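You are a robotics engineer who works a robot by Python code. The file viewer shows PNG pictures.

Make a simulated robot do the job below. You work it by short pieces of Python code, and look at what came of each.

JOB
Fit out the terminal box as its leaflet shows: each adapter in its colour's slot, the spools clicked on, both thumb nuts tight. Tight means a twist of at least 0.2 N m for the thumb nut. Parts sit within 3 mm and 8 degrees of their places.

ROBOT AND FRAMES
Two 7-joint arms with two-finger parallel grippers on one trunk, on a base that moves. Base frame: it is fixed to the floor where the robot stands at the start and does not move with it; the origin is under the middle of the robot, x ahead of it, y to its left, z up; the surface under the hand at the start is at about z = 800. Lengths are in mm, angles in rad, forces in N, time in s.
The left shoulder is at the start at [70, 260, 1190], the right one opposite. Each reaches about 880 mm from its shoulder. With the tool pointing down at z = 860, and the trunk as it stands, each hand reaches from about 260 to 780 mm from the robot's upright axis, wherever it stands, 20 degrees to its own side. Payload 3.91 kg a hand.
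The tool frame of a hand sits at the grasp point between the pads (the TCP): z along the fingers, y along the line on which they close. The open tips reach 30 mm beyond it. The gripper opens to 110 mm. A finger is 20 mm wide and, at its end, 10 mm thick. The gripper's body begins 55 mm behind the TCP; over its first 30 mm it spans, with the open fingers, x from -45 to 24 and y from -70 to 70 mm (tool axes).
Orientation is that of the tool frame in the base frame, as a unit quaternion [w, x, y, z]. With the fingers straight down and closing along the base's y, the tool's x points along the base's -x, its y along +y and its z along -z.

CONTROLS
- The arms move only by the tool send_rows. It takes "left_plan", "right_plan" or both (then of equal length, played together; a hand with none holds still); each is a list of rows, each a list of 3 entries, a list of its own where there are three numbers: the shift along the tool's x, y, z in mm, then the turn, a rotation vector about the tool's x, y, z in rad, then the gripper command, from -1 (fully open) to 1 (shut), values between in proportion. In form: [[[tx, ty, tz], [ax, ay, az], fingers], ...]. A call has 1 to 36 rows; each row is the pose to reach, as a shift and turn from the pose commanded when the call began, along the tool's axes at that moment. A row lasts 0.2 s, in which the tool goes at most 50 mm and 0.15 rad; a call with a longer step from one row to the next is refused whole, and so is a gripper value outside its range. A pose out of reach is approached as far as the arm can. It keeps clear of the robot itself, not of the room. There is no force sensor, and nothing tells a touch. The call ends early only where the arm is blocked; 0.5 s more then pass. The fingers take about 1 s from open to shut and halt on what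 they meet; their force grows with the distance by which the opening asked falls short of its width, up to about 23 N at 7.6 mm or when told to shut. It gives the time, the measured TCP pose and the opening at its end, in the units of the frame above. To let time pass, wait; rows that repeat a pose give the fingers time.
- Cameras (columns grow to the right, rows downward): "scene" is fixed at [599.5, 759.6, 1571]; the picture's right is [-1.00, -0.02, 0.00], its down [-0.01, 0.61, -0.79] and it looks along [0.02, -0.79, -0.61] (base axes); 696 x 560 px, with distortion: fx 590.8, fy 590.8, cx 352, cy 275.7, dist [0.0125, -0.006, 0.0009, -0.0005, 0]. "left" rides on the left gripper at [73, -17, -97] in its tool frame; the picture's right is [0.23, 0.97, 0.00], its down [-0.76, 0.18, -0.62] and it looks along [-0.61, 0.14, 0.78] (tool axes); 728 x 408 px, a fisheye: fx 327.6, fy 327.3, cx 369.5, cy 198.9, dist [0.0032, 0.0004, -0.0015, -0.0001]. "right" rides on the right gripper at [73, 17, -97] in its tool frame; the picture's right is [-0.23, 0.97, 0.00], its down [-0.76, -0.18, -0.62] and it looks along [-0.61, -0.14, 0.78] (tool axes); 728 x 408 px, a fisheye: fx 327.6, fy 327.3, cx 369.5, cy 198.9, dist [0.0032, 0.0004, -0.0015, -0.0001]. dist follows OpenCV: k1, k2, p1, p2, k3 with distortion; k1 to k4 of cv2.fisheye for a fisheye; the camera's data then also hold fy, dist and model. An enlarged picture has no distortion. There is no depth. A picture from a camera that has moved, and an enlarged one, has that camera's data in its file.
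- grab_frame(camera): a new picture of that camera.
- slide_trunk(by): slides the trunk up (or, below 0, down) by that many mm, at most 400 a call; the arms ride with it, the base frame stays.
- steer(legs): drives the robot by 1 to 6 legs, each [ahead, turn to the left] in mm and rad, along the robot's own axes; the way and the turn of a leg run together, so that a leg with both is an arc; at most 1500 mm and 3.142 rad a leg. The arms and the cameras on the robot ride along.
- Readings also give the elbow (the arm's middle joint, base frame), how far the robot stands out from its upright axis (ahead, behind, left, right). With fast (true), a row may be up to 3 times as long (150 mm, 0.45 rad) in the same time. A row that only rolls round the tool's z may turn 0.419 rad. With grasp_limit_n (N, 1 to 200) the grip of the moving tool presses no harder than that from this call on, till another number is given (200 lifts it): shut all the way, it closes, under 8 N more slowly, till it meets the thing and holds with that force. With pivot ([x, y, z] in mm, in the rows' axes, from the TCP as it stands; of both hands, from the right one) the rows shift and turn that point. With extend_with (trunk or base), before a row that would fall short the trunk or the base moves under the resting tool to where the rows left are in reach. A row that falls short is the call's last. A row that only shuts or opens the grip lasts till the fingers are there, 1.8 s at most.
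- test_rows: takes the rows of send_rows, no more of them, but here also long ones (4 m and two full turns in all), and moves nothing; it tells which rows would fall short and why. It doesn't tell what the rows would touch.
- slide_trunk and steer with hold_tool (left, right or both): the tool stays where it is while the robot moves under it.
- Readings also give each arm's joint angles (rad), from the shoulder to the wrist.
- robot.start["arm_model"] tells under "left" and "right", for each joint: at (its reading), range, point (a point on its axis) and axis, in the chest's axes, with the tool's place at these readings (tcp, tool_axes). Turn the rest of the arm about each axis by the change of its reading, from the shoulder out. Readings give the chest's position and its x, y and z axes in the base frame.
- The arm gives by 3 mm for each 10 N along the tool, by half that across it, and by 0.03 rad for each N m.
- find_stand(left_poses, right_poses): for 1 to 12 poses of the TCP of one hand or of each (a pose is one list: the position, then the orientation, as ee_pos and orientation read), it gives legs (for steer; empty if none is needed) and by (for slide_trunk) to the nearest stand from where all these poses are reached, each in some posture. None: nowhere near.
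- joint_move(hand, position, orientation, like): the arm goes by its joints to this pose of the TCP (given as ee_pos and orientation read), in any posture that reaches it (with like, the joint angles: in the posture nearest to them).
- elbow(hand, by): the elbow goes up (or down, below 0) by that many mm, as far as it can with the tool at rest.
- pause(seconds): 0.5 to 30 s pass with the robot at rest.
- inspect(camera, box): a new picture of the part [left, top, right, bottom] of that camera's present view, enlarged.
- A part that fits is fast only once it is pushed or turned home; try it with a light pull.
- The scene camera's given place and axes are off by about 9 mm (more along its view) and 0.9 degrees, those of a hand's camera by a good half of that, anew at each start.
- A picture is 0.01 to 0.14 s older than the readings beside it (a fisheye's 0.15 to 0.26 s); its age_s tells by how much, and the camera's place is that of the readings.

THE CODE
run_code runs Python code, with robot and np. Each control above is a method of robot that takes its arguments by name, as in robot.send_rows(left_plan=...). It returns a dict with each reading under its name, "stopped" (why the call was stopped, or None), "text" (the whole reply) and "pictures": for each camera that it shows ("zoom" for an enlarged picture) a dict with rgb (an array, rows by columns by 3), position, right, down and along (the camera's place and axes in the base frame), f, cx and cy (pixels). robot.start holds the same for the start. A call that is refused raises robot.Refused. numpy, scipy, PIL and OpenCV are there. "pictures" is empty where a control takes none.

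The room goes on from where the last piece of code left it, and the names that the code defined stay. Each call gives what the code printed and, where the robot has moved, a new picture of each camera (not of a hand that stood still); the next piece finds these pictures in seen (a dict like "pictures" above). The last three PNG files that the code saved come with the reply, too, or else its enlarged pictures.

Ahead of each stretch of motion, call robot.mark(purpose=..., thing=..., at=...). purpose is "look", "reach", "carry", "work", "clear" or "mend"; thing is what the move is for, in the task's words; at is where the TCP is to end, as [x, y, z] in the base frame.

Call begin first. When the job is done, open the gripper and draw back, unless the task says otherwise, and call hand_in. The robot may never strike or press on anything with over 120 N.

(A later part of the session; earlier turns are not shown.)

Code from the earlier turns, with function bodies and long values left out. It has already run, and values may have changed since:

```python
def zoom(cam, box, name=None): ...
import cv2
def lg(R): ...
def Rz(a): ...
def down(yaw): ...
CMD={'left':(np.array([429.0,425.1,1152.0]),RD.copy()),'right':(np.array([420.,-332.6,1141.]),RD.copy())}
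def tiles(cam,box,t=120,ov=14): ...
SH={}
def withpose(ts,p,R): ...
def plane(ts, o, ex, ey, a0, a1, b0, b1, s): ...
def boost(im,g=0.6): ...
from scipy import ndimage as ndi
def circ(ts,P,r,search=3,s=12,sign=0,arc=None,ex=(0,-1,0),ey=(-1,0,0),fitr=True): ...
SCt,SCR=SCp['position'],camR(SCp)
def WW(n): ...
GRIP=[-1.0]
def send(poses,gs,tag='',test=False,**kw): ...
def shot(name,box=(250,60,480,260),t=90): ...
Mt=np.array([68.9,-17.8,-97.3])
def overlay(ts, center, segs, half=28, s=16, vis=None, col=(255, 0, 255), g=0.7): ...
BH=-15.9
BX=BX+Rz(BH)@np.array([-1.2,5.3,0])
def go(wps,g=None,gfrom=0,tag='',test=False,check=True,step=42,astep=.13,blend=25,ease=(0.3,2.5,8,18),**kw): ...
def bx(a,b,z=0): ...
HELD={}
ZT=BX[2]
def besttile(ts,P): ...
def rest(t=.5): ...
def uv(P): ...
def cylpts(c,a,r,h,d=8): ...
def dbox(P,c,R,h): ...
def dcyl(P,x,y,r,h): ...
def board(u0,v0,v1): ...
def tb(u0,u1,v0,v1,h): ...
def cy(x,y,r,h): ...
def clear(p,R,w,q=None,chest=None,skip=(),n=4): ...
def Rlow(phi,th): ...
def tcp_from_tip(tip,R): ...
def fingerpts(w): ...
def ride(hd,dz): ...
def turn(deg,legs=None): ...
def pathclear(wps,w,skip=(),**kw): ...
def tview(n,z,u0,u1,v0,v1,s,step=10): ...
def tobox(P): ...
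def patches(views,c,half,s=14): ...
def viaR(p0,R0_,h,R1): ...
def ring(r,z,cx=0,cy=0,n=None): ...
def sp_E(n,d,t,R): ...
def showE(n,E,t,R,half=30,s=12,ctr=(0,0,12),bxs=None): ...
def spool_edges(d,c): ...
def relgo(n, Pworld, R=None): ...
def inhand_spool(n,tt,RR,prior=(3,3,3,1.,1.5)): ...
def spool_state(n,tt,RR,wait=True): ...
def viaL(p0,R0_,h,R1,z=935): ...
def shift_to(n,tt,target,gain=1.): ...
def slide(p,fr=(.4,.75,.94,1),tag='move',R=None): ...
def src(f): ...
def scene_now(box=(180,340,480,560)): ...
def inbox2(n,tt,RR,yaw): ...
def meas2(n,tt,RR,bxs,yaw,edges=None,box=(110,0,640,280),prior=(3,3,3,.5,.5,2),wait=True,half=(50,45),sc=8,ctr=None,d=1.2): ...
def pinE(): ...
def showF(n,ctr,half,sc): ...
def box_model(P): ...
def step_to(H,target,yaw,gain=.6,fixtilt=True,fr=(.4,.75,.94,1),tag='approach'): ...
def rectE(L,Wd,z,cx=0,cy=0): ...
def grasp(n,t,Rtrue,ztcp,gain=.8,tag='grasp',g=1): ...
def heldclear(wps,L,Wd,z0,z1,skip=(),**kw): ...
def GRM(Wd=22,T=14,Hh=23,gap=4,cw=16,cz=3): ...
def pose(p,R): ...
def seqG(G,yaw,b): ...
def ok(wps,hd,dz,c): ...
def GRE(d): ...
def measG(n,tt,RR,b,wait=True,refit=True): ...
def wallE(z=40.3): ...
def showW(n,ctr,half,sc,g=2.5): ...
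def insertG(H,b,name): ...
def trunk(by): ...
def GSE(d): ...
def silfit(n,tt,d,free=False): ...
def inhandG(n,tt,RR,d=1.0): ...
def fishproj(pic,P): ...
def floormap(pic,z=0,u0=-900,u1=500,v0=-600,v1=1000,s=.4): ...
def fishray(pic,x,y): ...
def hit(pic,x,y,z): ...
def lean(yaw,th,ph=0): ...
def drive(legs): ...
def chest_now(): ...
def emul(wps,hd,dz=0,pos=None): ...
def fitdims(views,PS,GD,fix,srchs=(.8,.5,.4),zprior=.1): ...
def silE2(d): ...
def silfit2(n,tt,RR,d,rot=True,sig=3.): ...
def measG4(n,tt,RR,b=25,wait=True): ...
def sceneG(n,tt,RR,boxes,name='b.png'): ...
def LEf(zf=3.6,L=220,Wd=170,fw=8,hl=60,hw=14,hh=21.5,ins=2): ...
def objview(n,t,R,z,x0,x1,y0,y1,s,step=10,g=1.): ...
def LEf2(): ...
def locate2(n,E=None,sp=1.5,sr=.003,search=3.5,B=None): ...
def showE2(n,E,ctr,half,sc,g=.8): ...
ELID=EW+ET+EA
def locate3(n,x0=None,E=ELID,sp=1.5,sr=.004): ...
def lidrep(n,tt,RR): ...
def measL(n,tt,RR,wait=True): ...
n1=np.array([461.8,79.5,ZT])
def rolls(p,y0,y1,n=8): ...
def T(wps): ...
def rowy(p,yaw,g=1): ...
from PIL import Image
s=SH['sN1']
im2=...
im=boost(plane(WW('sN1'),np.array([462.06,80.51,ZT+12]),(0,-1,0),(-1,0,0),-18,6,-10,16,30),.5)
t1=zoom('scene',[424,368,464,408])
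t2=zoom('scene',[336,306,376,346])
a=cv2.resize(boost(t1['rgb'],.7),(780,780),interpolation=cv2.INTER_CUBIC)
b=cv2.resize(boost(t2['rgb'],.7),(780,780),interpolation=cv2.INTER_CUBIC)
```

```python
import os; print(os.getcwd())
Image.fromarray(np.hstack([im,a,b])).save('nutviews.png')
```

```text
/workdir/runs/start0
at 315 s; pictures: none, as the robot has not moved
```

View /workdir/runs/start0/nutviews.png

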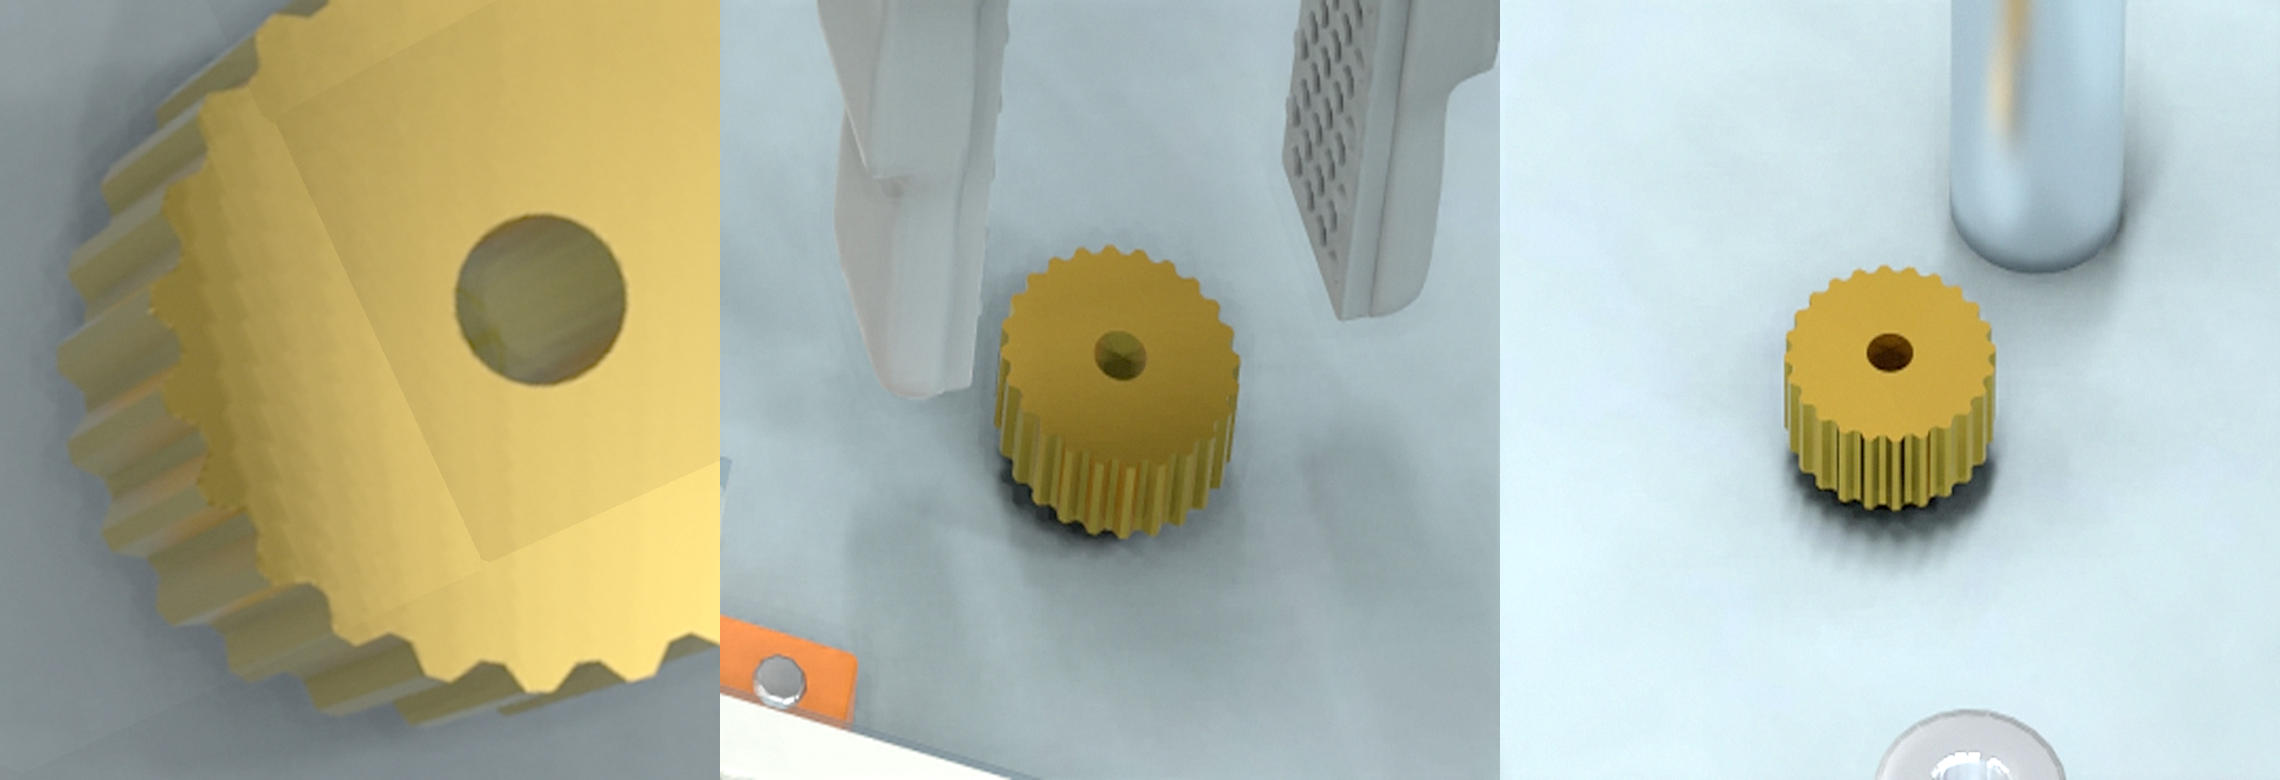

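```python
ts=withpose([t1],SCt,SCR)
for h in (8,10,12,14):
    r1=circ(WW('sN1'),np.array([462.06+.23*(12-h),80.51-.5*(12-h),ZT+h]),2.85,2,16)
    r2=circ(ts,np.array([462.5,79,ZT+h]),2.8,3.5,16)
    print(h,r1['P'],r2['P'],r1['P']-r2['P'],r2['r'])
t3=zoom('scene',[130,320,220,410]); t4=zoom('scene',[180,225,260,305])
Image.fromarray(t3['rgb']).save('lf1.png'); Image.fromarray(t4['rgb']).save('lf2.png')
```

```text
8 [462.99   78.67  810.445] [462.75   76.15  810.445] [0.24 2.52 0.  ] 2.4
10 [462.53   79.6   812.445] [462.17   76.01  812.445] [0.36 3.59 0.  ] 2.8499999999999983
12 [462.07   80.48  814.445] [462.55   77.81  814.445] [-0.48  2.67  0.  ] 2.8499999999999983
14 [461.61   81.41  816.445] [462.89   79.65  816.445] [-1.28  1.76  0.  ] 2.8499999999999983
at 315 s; pictures: lf1.png, lf2.png
```

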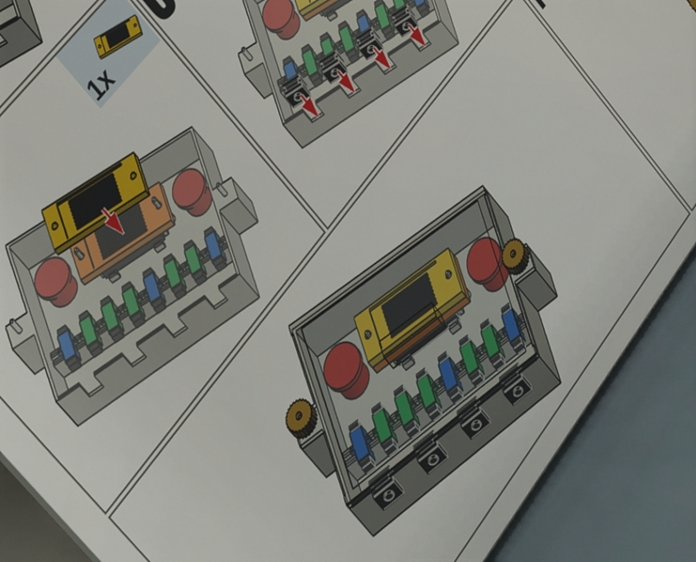

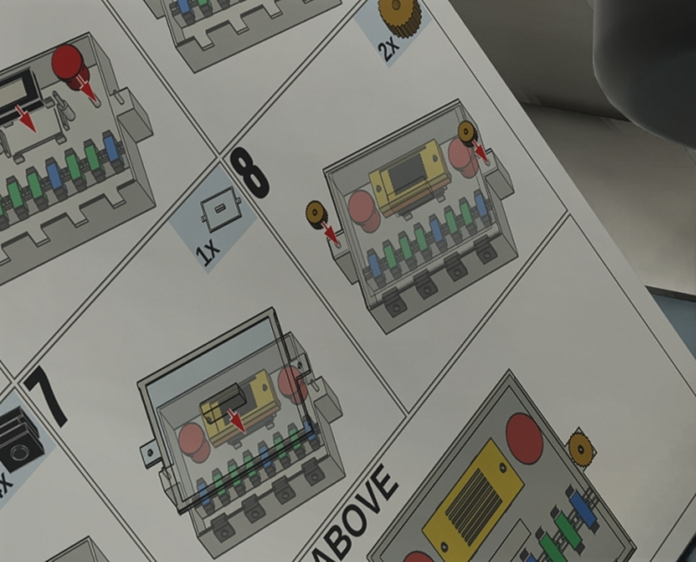

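```python
def nutfit(ts,P,ex=(0,-1,0),ey=(-1,0,0),s=20,r0=12.6,mask=None,win=1.3,one=True):
    P=np.array(P,float); ex=np.array(ex,float); ey=np.array(ey,float); h=17
    if one:
        t,m=besttile(ts,P); ts_=[t]
    else: ts_=ts
    for it in range(3):
        im=plane(ts_,P,ex,ey,-h,h,-h,h,s).astype(np.float32); g=cv2.GaussianBlur(im,(0,0),1.2)
        th=np.radians(np.arange(0,360,.75)); rr=np.arange(r0-win,r0+win,.04)
        X=((h+np.cos(th)[:,None]*rr)*s).astype(np.float32); Y=((h+np.sin(th)[:,None]*rr)*s).astype(np.float32)
        pr=cv2.remap(g,X,Y,cv2.INTER_LINEAR); d=np.linalg.norm(np.gradient(pr,axis=1),axis=2); d=ndi.gaussian_filter1d(d,1.5,axis=1)
        j=d.argmax(1); w=d.max(1); r=rr[j]; ok=(j>1)&(j<len(rr)-2)&(pr.sum(2).min(1)>0)
        gold=(pr[:,2,0]-pr[:,2,2])/(pr[:,2].sum(1)+1)>.12; ok&=gold
        if mask is not None: ok&=mask(th)
        A=np.c_[np.ones_like(th),np.cos(th),np.sin(th),np.cos(24*th),np.sin(24*th),np.cos(48*th),np.sin(48*th)]; ww=ok*np.minimum(w/np.median(w),1)
        for sg in (.6,.3,.2,.12,.1):
            W_=ww*(1 if sg==.6 else np.exp(-.5*((r-A@x)/sg)**2)); x=np.linalg.lstsq(A*W_[:,None]**.5,r*W_**.5,rcond=None)[0]
        vis=boost(im.astype(np.uint8),.7).copy()
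        for a,b,c in zip(th,r,W_):
            if c>.15: cv2.circle(vis,(int((h+b*np.cos(a))*s),int((h+b*np.sin(a))*s)),1,(255,0,255),-1)
        P=P+x[1]*ex+x[2]*ey
    return {'P':P,'r':x[0],'amp':np.hypot(x[3],x[4]),'ph':np.degrees(np.arctan2(x[4],x[3]))/24,'n':int((W_>.15).sum()),'vis':vis}
fa=nutfit(WW('sN1'),[461.84,80.95,ZT+13]); fb=nutfit(withpose([t1],SCt,SCR),[462.7,78.7,ZT+13]); fc=nutfit(withpose([t2],SCt,SCR),[619,-75,ZT+13])
for f in (fa,fb,fc): print({k:v for k,v in f.items() if k!='vis'})
Image.fromarray(np.hstack([cv2.resize(f['vis'],(560,560)) for f in (fa,fb,fc)])).save('a.png')
```

```text
{'P': array([461.837,  80.946, 815.445]), 'r': np.float64(12.497172252908713), 'amp': np.float64(0.5036384299462197), 'ph': np.float64(0.03683927225860944), 'n': 426}
{'P': array([462.707,  78.903, 815.445]), 'r': np.float64(12.686719527931242), 'amp': np.float64(0.4650139216205407), 'ph': np.float64(0.08393466088461791), 'n': 254}
{'P': array([618.945, -75.084, 815.445]), 'r': np.float64(12.565478072790246), 'amp': np.float64(0.4831020021864463), 'ph': np.float64(-4.834770097811455), 'n': 358}
at 315 s; pictures: a.png
```

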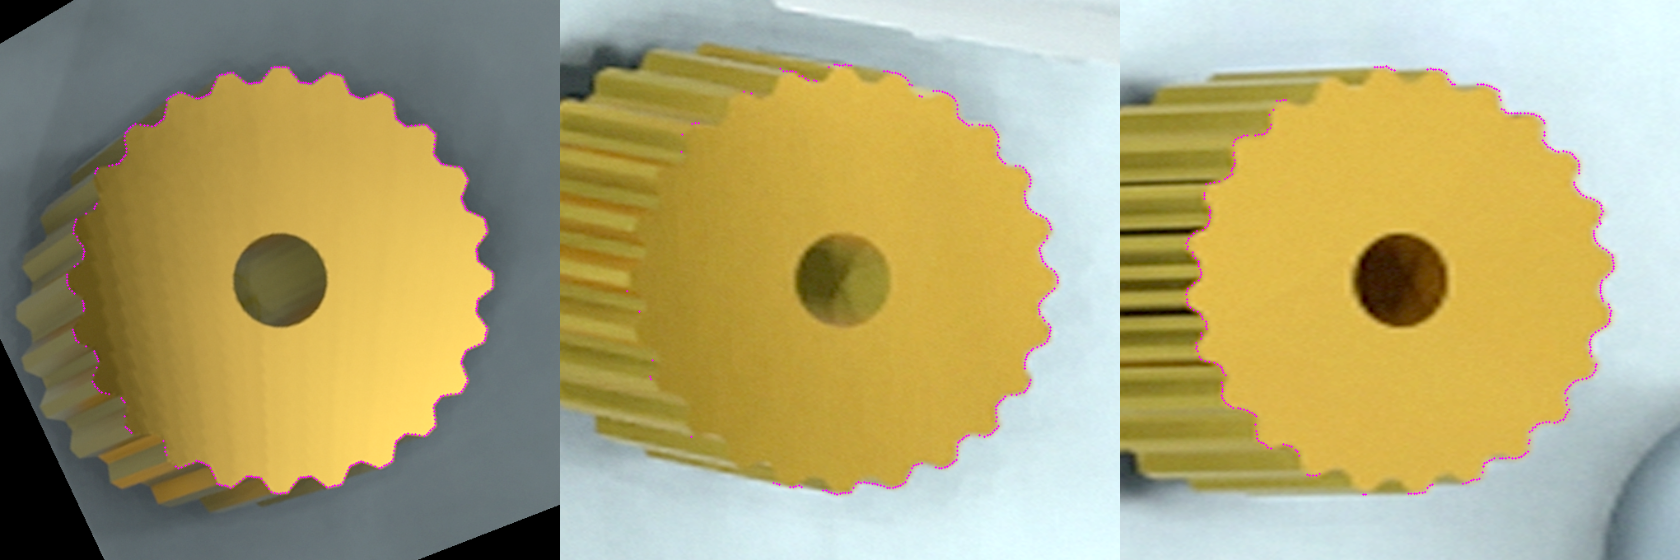

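```python
N1=np.array([461.84,80.95,ZT])
pg,Rg=relgo('sN1',N1+[0,0,33.5],down(-78)); p0,R0_=CMD['left']; print('shift',pg-p0,np.degrees(lg(Rg@R0_.T)))
pg[:2]=p0[:2]+(pg[:2]-p0[:2])*.85
robot.mark(purpose='reach',thing='thumb nut',at=[float(a) for a in N1+[0,0,33.5]])
ps=[(np.r_[pg[:2],p0[2]+f*(pg[2]-p0[2])],Rg) for f in (.4,.8,.97,1)]+[(pg,Rg)]
send(ps,[GRIP[0]]*4+[1],'grasp nut1',grasp_limit_n=200)
rest()
s=shot('gN1',(290,90,460,250),120)
print(s['p'],s['p']-s['cmd'][0])
def nutin(n,z0=20.5,mask=None,show=False):
    s=SH[n]; z=z0; xy=np.zeros(2)
    t=[t for t in WW(n)]
    for it in range(3):
        f=nutfit(WW(n),s['p']+s['R']@np.r_[xy,z],s['R']@[0,1,0],s['R']@[-1,0,0],mask=mask,win=1.3 if it else 1.8)
        q=s['R'].T@(f['P']-s['p']); v=q-Mt; q2=Mt+v*12.497/f['r']; xy,z=q2[:2],q2[2]
    print('nut top in tool',q2,'r',round(f['r'],3),'amp',round(f['amp'],2),'phase',round(f['ph'],2),'n',f['n'])
    return q2,f
s['tiles'].append(zoom('left',[325,105,425,205]))
q,f=nutin('gN1')
Image.fromarray(f['vis']).save('a.png')
```

```text
shift [ -0.573   1.418 -17.552] [-0.095  0.009 -0.12 ]
grasp nut1 t 316.9 cmd [459.913  77.705 833.893] err [1.787 1.795 1.607] [ 3. -1.  2.] w 22.4 q [0.866, 0.778, -1.874, 2.08, -1.035, -0.813, 2.602] chest 1379.7
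[461.942  79.601 836.226] [2.029 1.896 2.333]
nut top in tool [ 0.16  -0.198 20.115] r 12.498 amp 0.52 phase 3.02 n 259
at 317 s; pictures: scene, left, a.png
```

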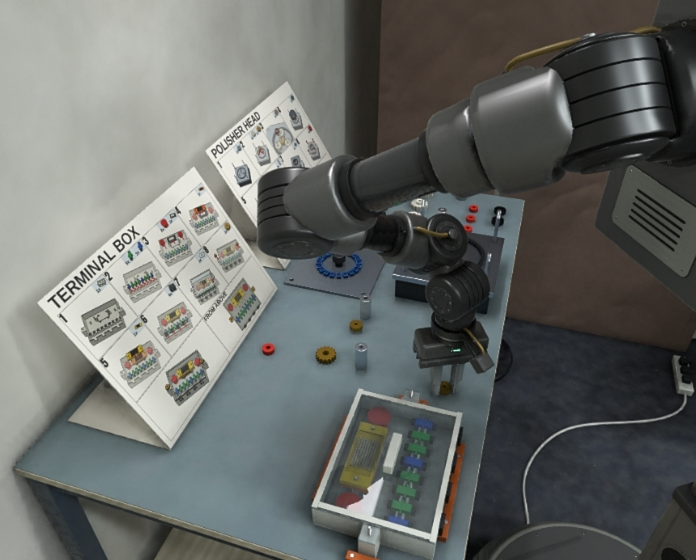

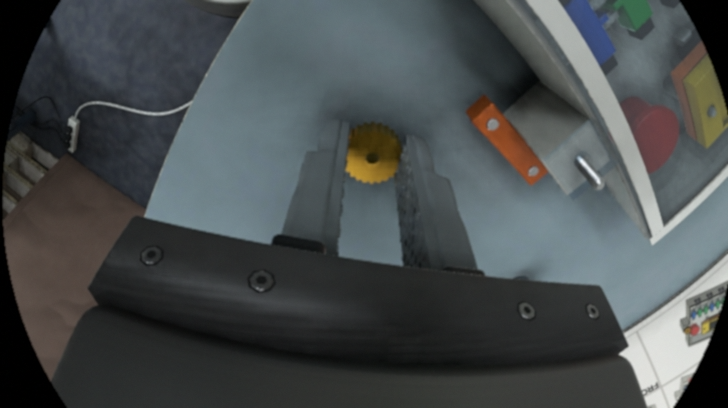

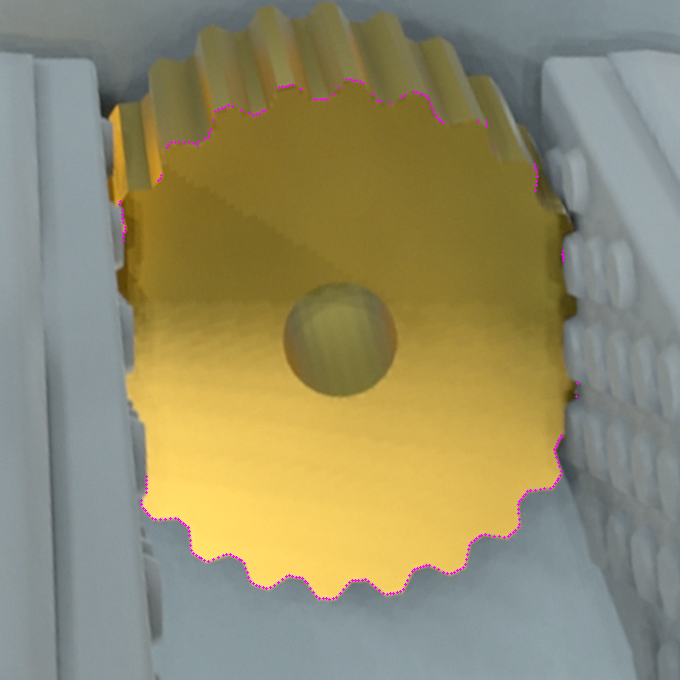

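```python
tN=np.array([.16,-.2,20.1])
off=np.array([2.0,2.2,2.3]); Rh=down(-60)
tgt=bx(0,-122,76+13.5)-Rh@tN
robot.mark(purpose='carry',thing='thumb nut',at=[float(a) for a in bx(0,-122,57+33.6)])
p0=CMD['left'][0]
go([(p0+[3,2,50],CMD['left'][1]),(np.r_[(p0+.35*(tgt-off-p0))[:2],tgt[2]-off[2]+2],down(-70)),(tgt-off,Rh)],tag='to stud R')
rest()
s=shot('pN1',(230,0,560,230),90)
s['tiles'].append(zoom('left',[325,105,425,205]))
print(s['p'],s['p']-s['cmd'][0],tobox(s['p']))
q,f=nutin('pN1')
def LUG(sg):
    b=122*sg; c=[np.array([-12,b-12*sg,41.]),np.array([-12,b+12*sg,41.]),np.array([12,b+12*sg,41.]),np.array([12,b-12*sg,41.])]
    return [(c[i],c[i+1]) for i in range(3)]
Image.fromarray(showE2('pN1',ELID+LUG(-1)+ring(2.5,56,0,-122)+ring(2.5,44,0,-122),(0,-118,50),(45,35),14)).save('a.png')
```

```text
to stud R t 319.3 cmd [522.115 126.609 909.745] err [2.085 1.891 2.755] [ 2. -1. -0.] w 22.4 q [0.948, 1.079, -1.834, 2.347, -1.126, -0.764, 2.896] chest 1379.7
[524.675 128.197 912.72 ] [2.56  1.588 2.975] [   0.959 -122.406  110.275]
nut top in tool [ 0.164 -0.191 20.192] r 12.497 amp 0.5 phase 3.0 n 277
at 320 s; pictures: scene, left, a.png
```

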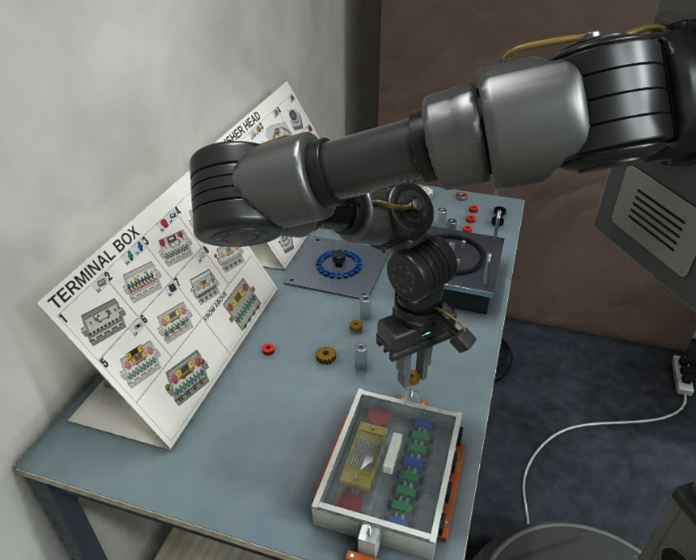

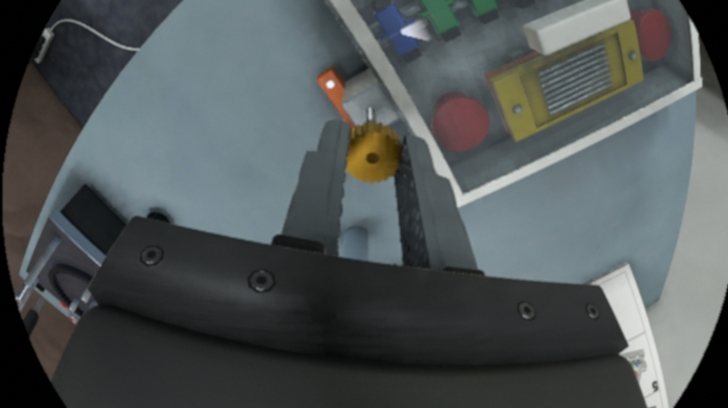

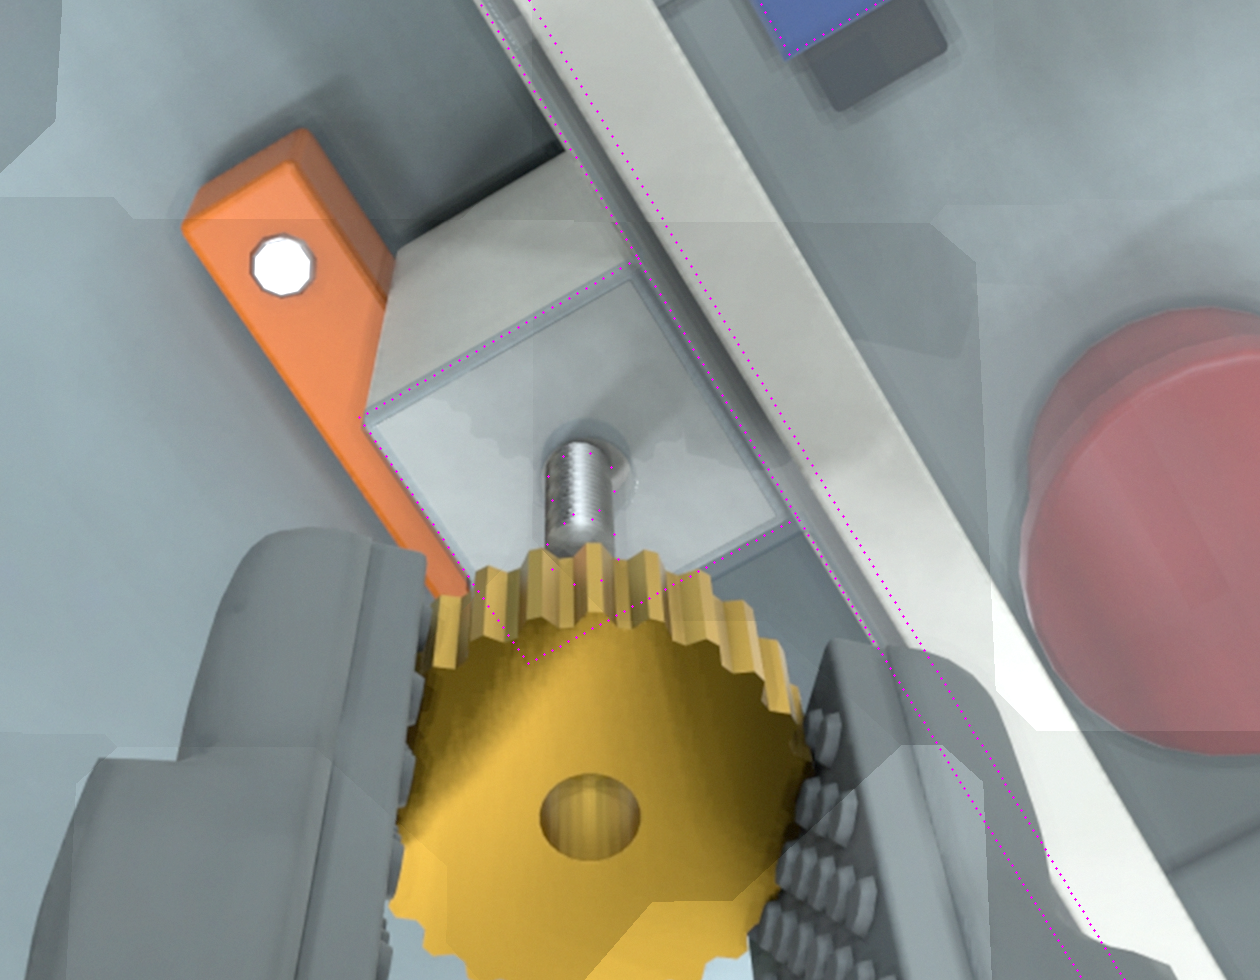

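```python
s=SH['pN1']; s['tiles']+=tiles('left',(545,0,715,190),90)
FB=[(np.array([-13,-28,-60.]),np.array([13,28,34.]))]
HELD['pN1']=FB
locate3('pN1',E=ELID+LUG(-1))
print('nut top, box frame',tobox(s['p']+s['R']@q), 'axis tilt',s['R'][:,2])
a=showE2('pN1',ELID+LUG(-1)+ring(2.5,56,0,-122)+ring(2.5,41,0,-122),(0,-122,46),(22,22),18)
tsc=withpose([zoom('scene',[392,366,432,406])],SCt,SCR); TS_pN1=tsc
c=s['p']+s['R']@q
segs=[(bx(*A),bx(*B)) for A,B in LUG(-1)+ring(2.5,56,0,-122)+ring(2.5,41,0,-122)]+[(c+A,c+B) for A,B in ring(13,0)+ring(13,-8)+ring(2.8,0)]
b=overlay(tsc,bx(0,-122,66),segs,(33,33),12)
Image.fromarray(np.hstack([a,b])).save('a.png')
```

```text
0.52 [ 0.607 -0.117 -0.572] [ 2.937  0.984 -1.267]
   0.5 [-0.591  0.264 -0.141] [ 0.307 -3.584 -4.62 ]
   0.48 [-1.945  1.162  2.818] [ 1.774 -3.542  0.109]
locate pN1 vs reading [ 0.61   0.114 -0.46 ] [-0.037  0.617 -1.79 ] vs cmd [3.17  1.702 2.515] [ 2.195 -0.591 -0.697] n 171 score 0.59
nut top, box frame [   1.265 -122.107   89.623] axis tilt [ 0.001  0.002 -1.   ]
at 320 s; pictures: a.png
```

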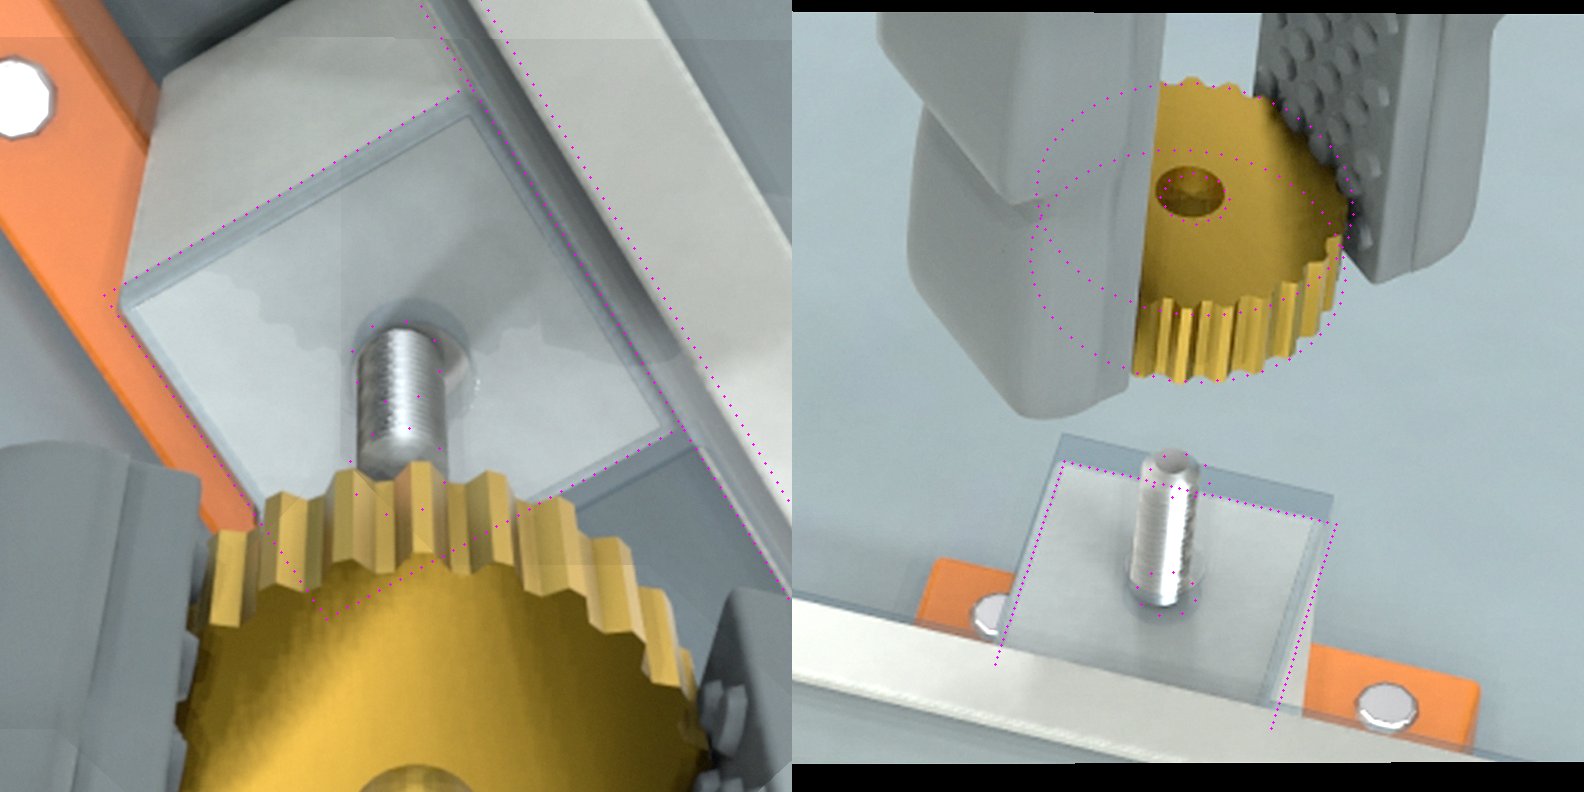

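```python
tN=q.copy()
robot.mark(purpose='carry',thing='thumb nut',at=[float(a) for a in bx(0,-122,72.5+20.2)])
p=shift_to('pN1',tN,(.3,-122.05,72.7),.55); print(p-CMD['left'][0])
slide(p,tag='hover low')
rest()
def nshot(n,box=(300,0,715,215)):
    s=shot(n,box,100); s['tiles'].append(zoom('left',[325,105,425,205])); HELD[n]=FB; return s
s=nshot('pN2')
q,f=nutin('pN2')
locate3('pN2',x0=np.array([.3,0,-.4,0,0,-.2]),E=ELID+LUG(-1))
print('nut top, box frame',tobox(s['p']+s['R']@q), 'axis tilt',s['R'][:,2])
a=showE2('pN2',ELID+LUG(-1)+ring(2.5,56,0,-122)+ring(2.5,41,0,-122),(0,-122,46),(22,22),18)
tsc=withpose([zoom('scene',[392,370,432,410])],SCt,SCR); TS_pN2=tsc
c=s['p']+s['R']@q
segs=[(bx(*A),bx(*B)) for A,B in LUG(-1)+ring(2.5,56,0,-122)+ring(2.5,41,0,-122)]+[(c+A,c+B) for A,B in ring(13,0)+ring(13,-8)+ring(2.8,0)]
b=overlay(tsc,bx(0,-122,58),segs,(22,22),18)
Image.fromarray(np.hstack([a,b])).save('a.png')
```

```text
[ -0.502   0.174 -16.923]
hover low t 320.9 cmd [521.612 126.783 892.822] err [3.088 2.717 2.478] [ 1. -3. -0.] w 22.4 q [0.899, 1.077, -1.826, 2.293, -1.056, -0.78, 2.812] chest 1379.7
nut top in tool [ 0.178 -0.184 20.169] r 12.496 amp 0.51 phase 3.02 n 300
   0.5 [-0.53  -0.209  0.311] [-1.319 -2.894 -5.125]
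   0.49 [0.433 0.276 1.459] [3.559 4.656 5.165]
   0.48 [ 0.524 -0.405 -0.211] [-0.7   -0.243 -2.414]
locate pN2 vs reading [-0.482 -0.271  0.345] [-0.125 -2.162 -5.162] vs cmd [2.949 2.38  2.884] [ 1.851 -2.744 -4.082] n 130 score 0.56
nut top, box frame [   0.376 -121.462   73.092] axis tilt [ 0.003  0.002 -1.   ]
at 321 s; pictures: scene, left, a.png
```

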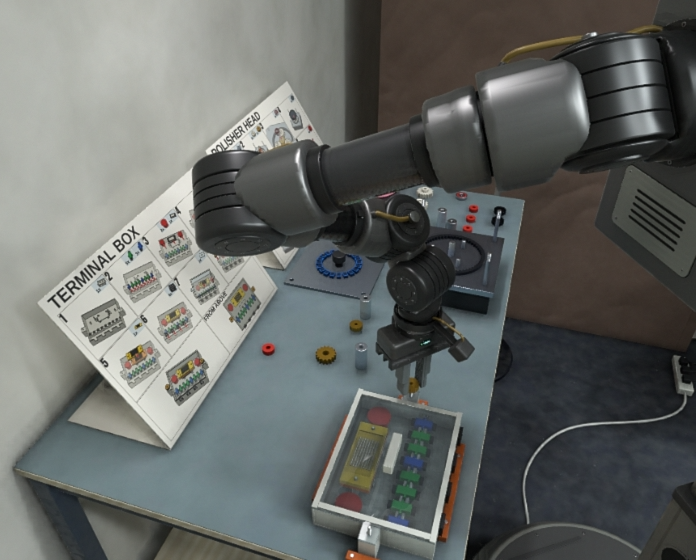

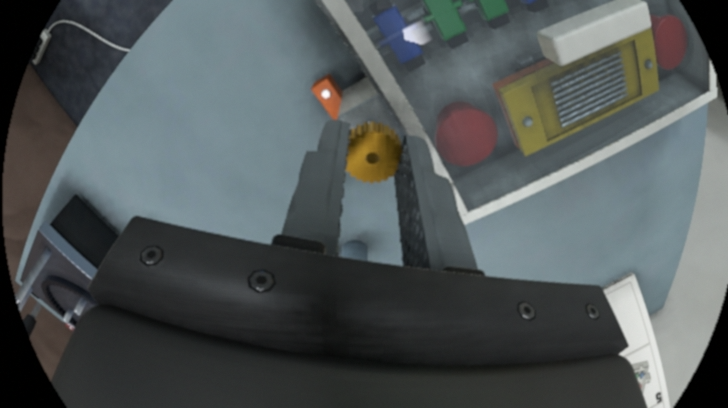

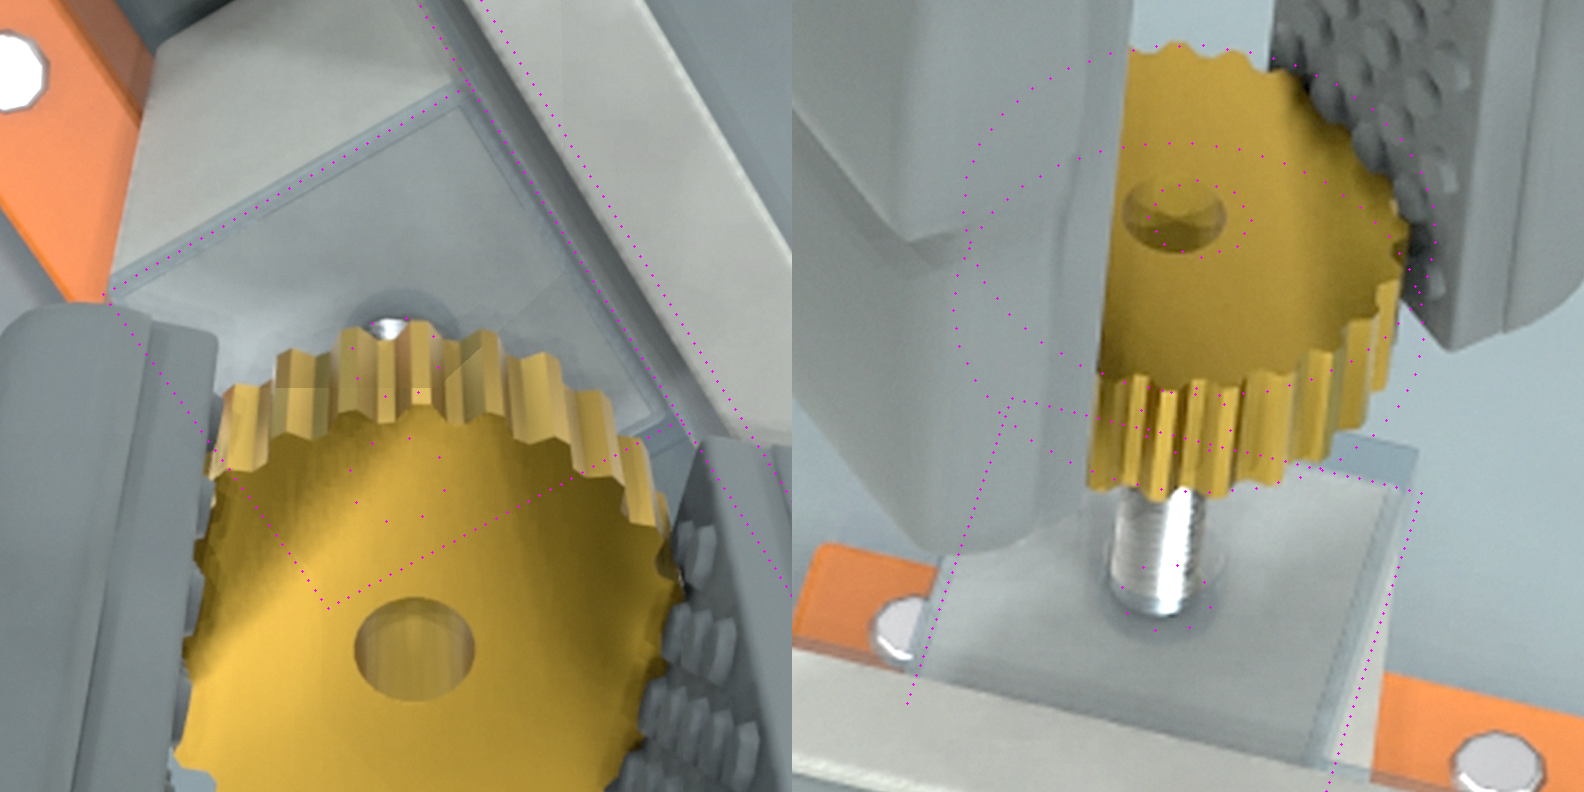

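```python
d=Rz(BH)@np.array([-1.05,-.85,0])*.75; p=CMD['left'][0]+d+[0,0,-1.3]
slide(p,fr=(.5,1,1),tag='align')
rest()
s=nshot('pN3',(300,0,560,215))
q,f=nutin('pN3')
for n in ('pN1','pN2','pN3'):
    SH[n]['p'],SH[n]['R']=SH[n]['p0'].copy(),SH[n]['R0'].copy(); print(n,'reading: nut top',tobox(SH[n]['p']+SH[n]['R']@q),SH[n]['p']-SH[n]['cmd'][0])
TS_pN3=withpose([zoom('scene',[392,370,432,410])],SCt,SCR)
r0=circ(TS_pN1,bx(0,-122,57),1.5,1.5,24); print('stud top scene',tobox(r0['P']),r0['r'])
vs=[r0['vis']]
for n,ts in (('pN1',TS_pN1),('pN2',TS_pN2),('pN3',TS_pN3)):
    c=SH[n]['p']+SH[n]['R']@q; r=circ(ts,c,2.82,2,24,fitr=False); print(n,'scene nut',tobox(r['P'])); vs.append(r['vis'])
ims=[objview(n,BX,Rz(BH),42,-22,22,-140,-96,12) for n in ('pN1','pN2','pN3')]
Image.fromarray(np.vstack([np.hstack(ims),np.hstack([cv2.resize(v,(396,396)) for v in vs])])).save('a.png')
```

```text
align t 322.1 cmd [520.682 126.382 891.522] err [2.518 2.518 2.378] [ 1. -3. -0.] w 22.4 q [0.895, 1.07, -1.827, 2.29, -1.056, -0.784, 2.815] chest 1379.7
nut top in tool [ 0.179 -0.184 20.164] r 12.497 amp 0.51 phase 3.0 n 291
pN1 reading: nut top [   0.714 -122.363   90.111] [2.56  1.588 2.975]
pN2 reading: nut top [   0.724 -121.08    72.752] [3.432 2.652 2.539]
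pN3 reading: nut top [  -1.049 -121.915   71.848] [2.422 2.718 2.935]
stud top scene [   0.906 -122.597   57.   ] 1.4500000000000004
pN1 scene nut [   1.781 -122.239   90.111]
pN2 scene nut [   1.868 -121.641   72.752]
pN3 scene nut [  -0.103 -122.065   71.848]
at 323 s; pictures: scene, a.png
```

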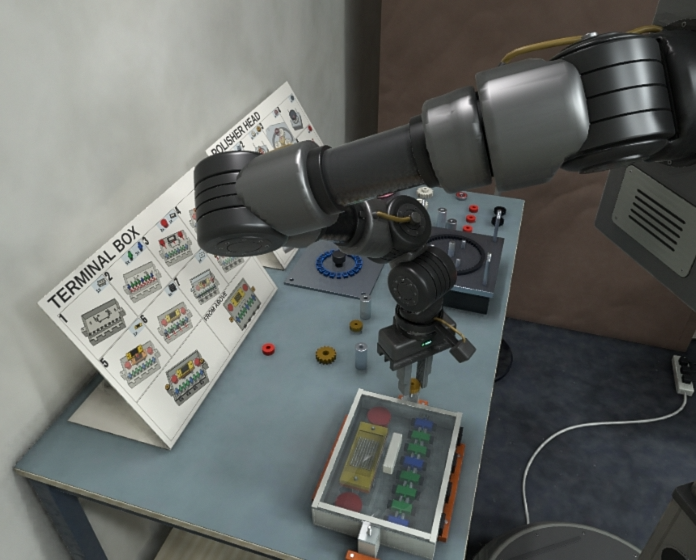

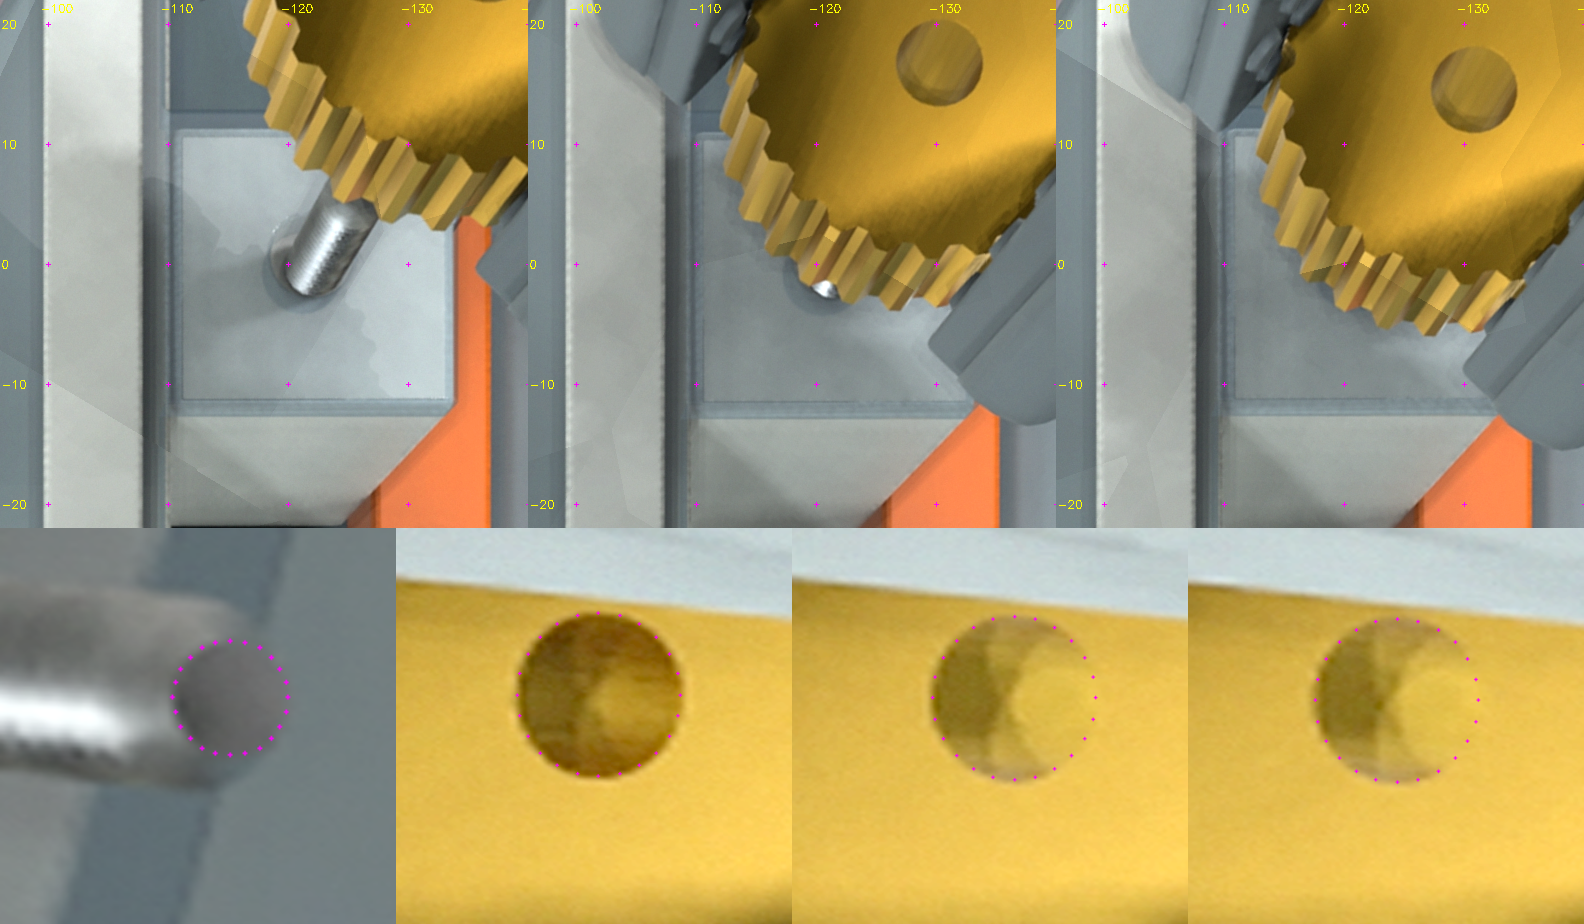

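```python
robot.mark(purpose='carry',thing='thumb nut',at=[float(a) for a in bx(0,-122,88.5)])
d=Rz(BH)@np.array([.9,-.25,0]); p=CMD['left'][0]+d+[0,0,-3.6]
slide(p,fr=(0,0.05,.4,.8,1),tag='onto stud')
rest()
def chk(n,sg=-1,sbox=[392,370,432,410],hand=True):
    s=shot(n,(325,105,425,205),100); HELD[n]=FB
    q,f=nutin(n); c=s['p']+s['R']@q
    ts=withpose([zoom('scene',sbox)],SCt,SCR); s['sc']=ts
    r=circ(ts,c,2.82,2,24,fitr=False)
    print(n,'reading: nut top',tobox(c),'true-cmd',s['p']-s['cmd'][0],'scene nut',tobox(r['P']),round(r['sc'],2))
    b=overlay(ts,bx(0,122*sg,58),[],(24,24),14)
    Image.fromarray(np.hstack([cv2.resize(f['vis'],(672,672)),b])).save('a.png'); return q,f
q,f=chk('pN4')
```

```text
onto stud t 324.0 cmd [521.48  125.898 887.922] err [2.92  1.902 2.678] [ 2. -1. -0.] w 22.4 q [0.887, 1.07, -1.824, 2.274, -1.04, -0.782, 2.793] chest 1379.7
nut top in tool [ 0.181 -0.186 20.161] r 12.496 amp 0.51 phase 2.98 n 296
pN4 reading: nut top [   0.655 -123.264   68.197] true-cmd [2.909 1.445 2.881] scene nut [   1.208 -122.277   68.197] 1.23
at 324 s; pictures: scene, left, a.png
```

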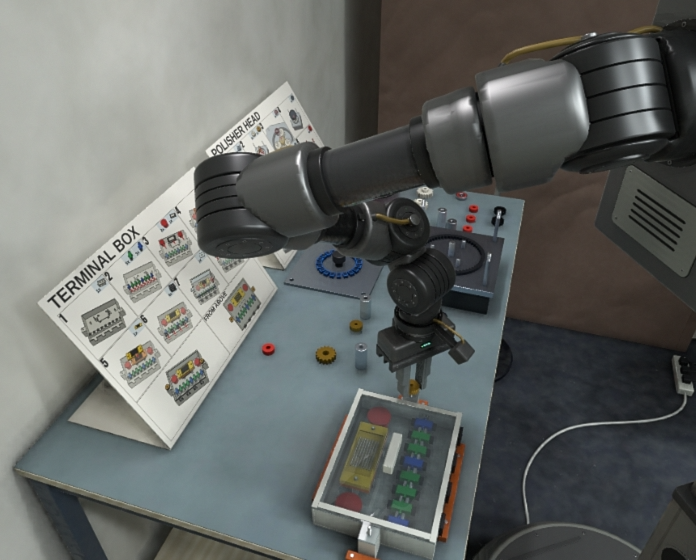

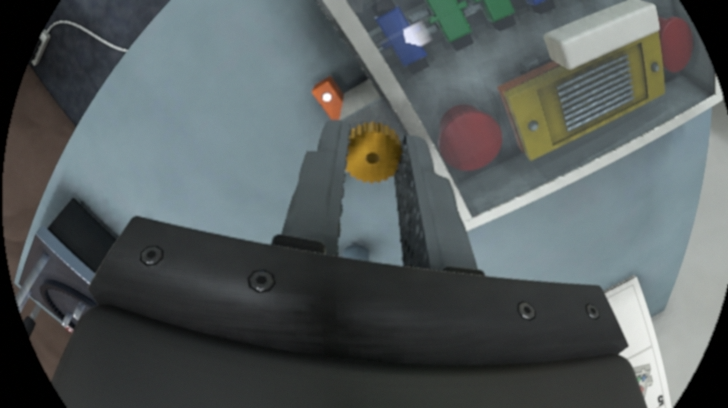

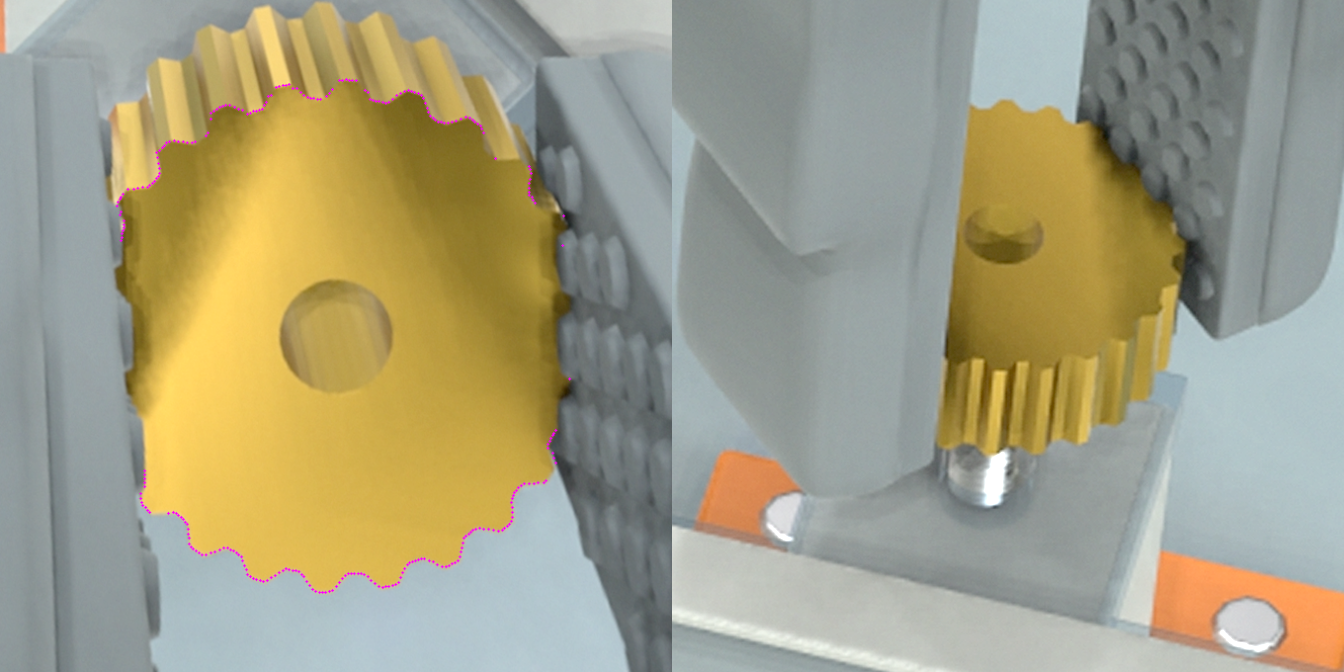

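```python
p=CMD['left'][0]+Rz(BH)@np.array([-.15,0,0])+[0,0,-3.5]
slide(p,fr=(.4,.8,1),tag='onto stud')
rest()
q,f=chk('pN5')
```

```text
onto stud t 325.4 cmd [521.336 125.938 884.422] err [2.264 1.362 2.378] [ 6.  3. -0.] w 22.4 q [0.878, 1.066, -1.822, 2.26, -1.03, -0.778, 2.779] chest 1379.7
nut top in tool [ 0.181 -0.185 20.163] r 12.498 amp 0.51 phase 2.97 n 291
pN5 reading: nut top [   0.151 -123.507   64.479] true-cmd [2.548 1.265 2.664] scene nut [   1.11  -122.448   64.479] 1.24
at 326 s; pictures: scene, left, a.png
```

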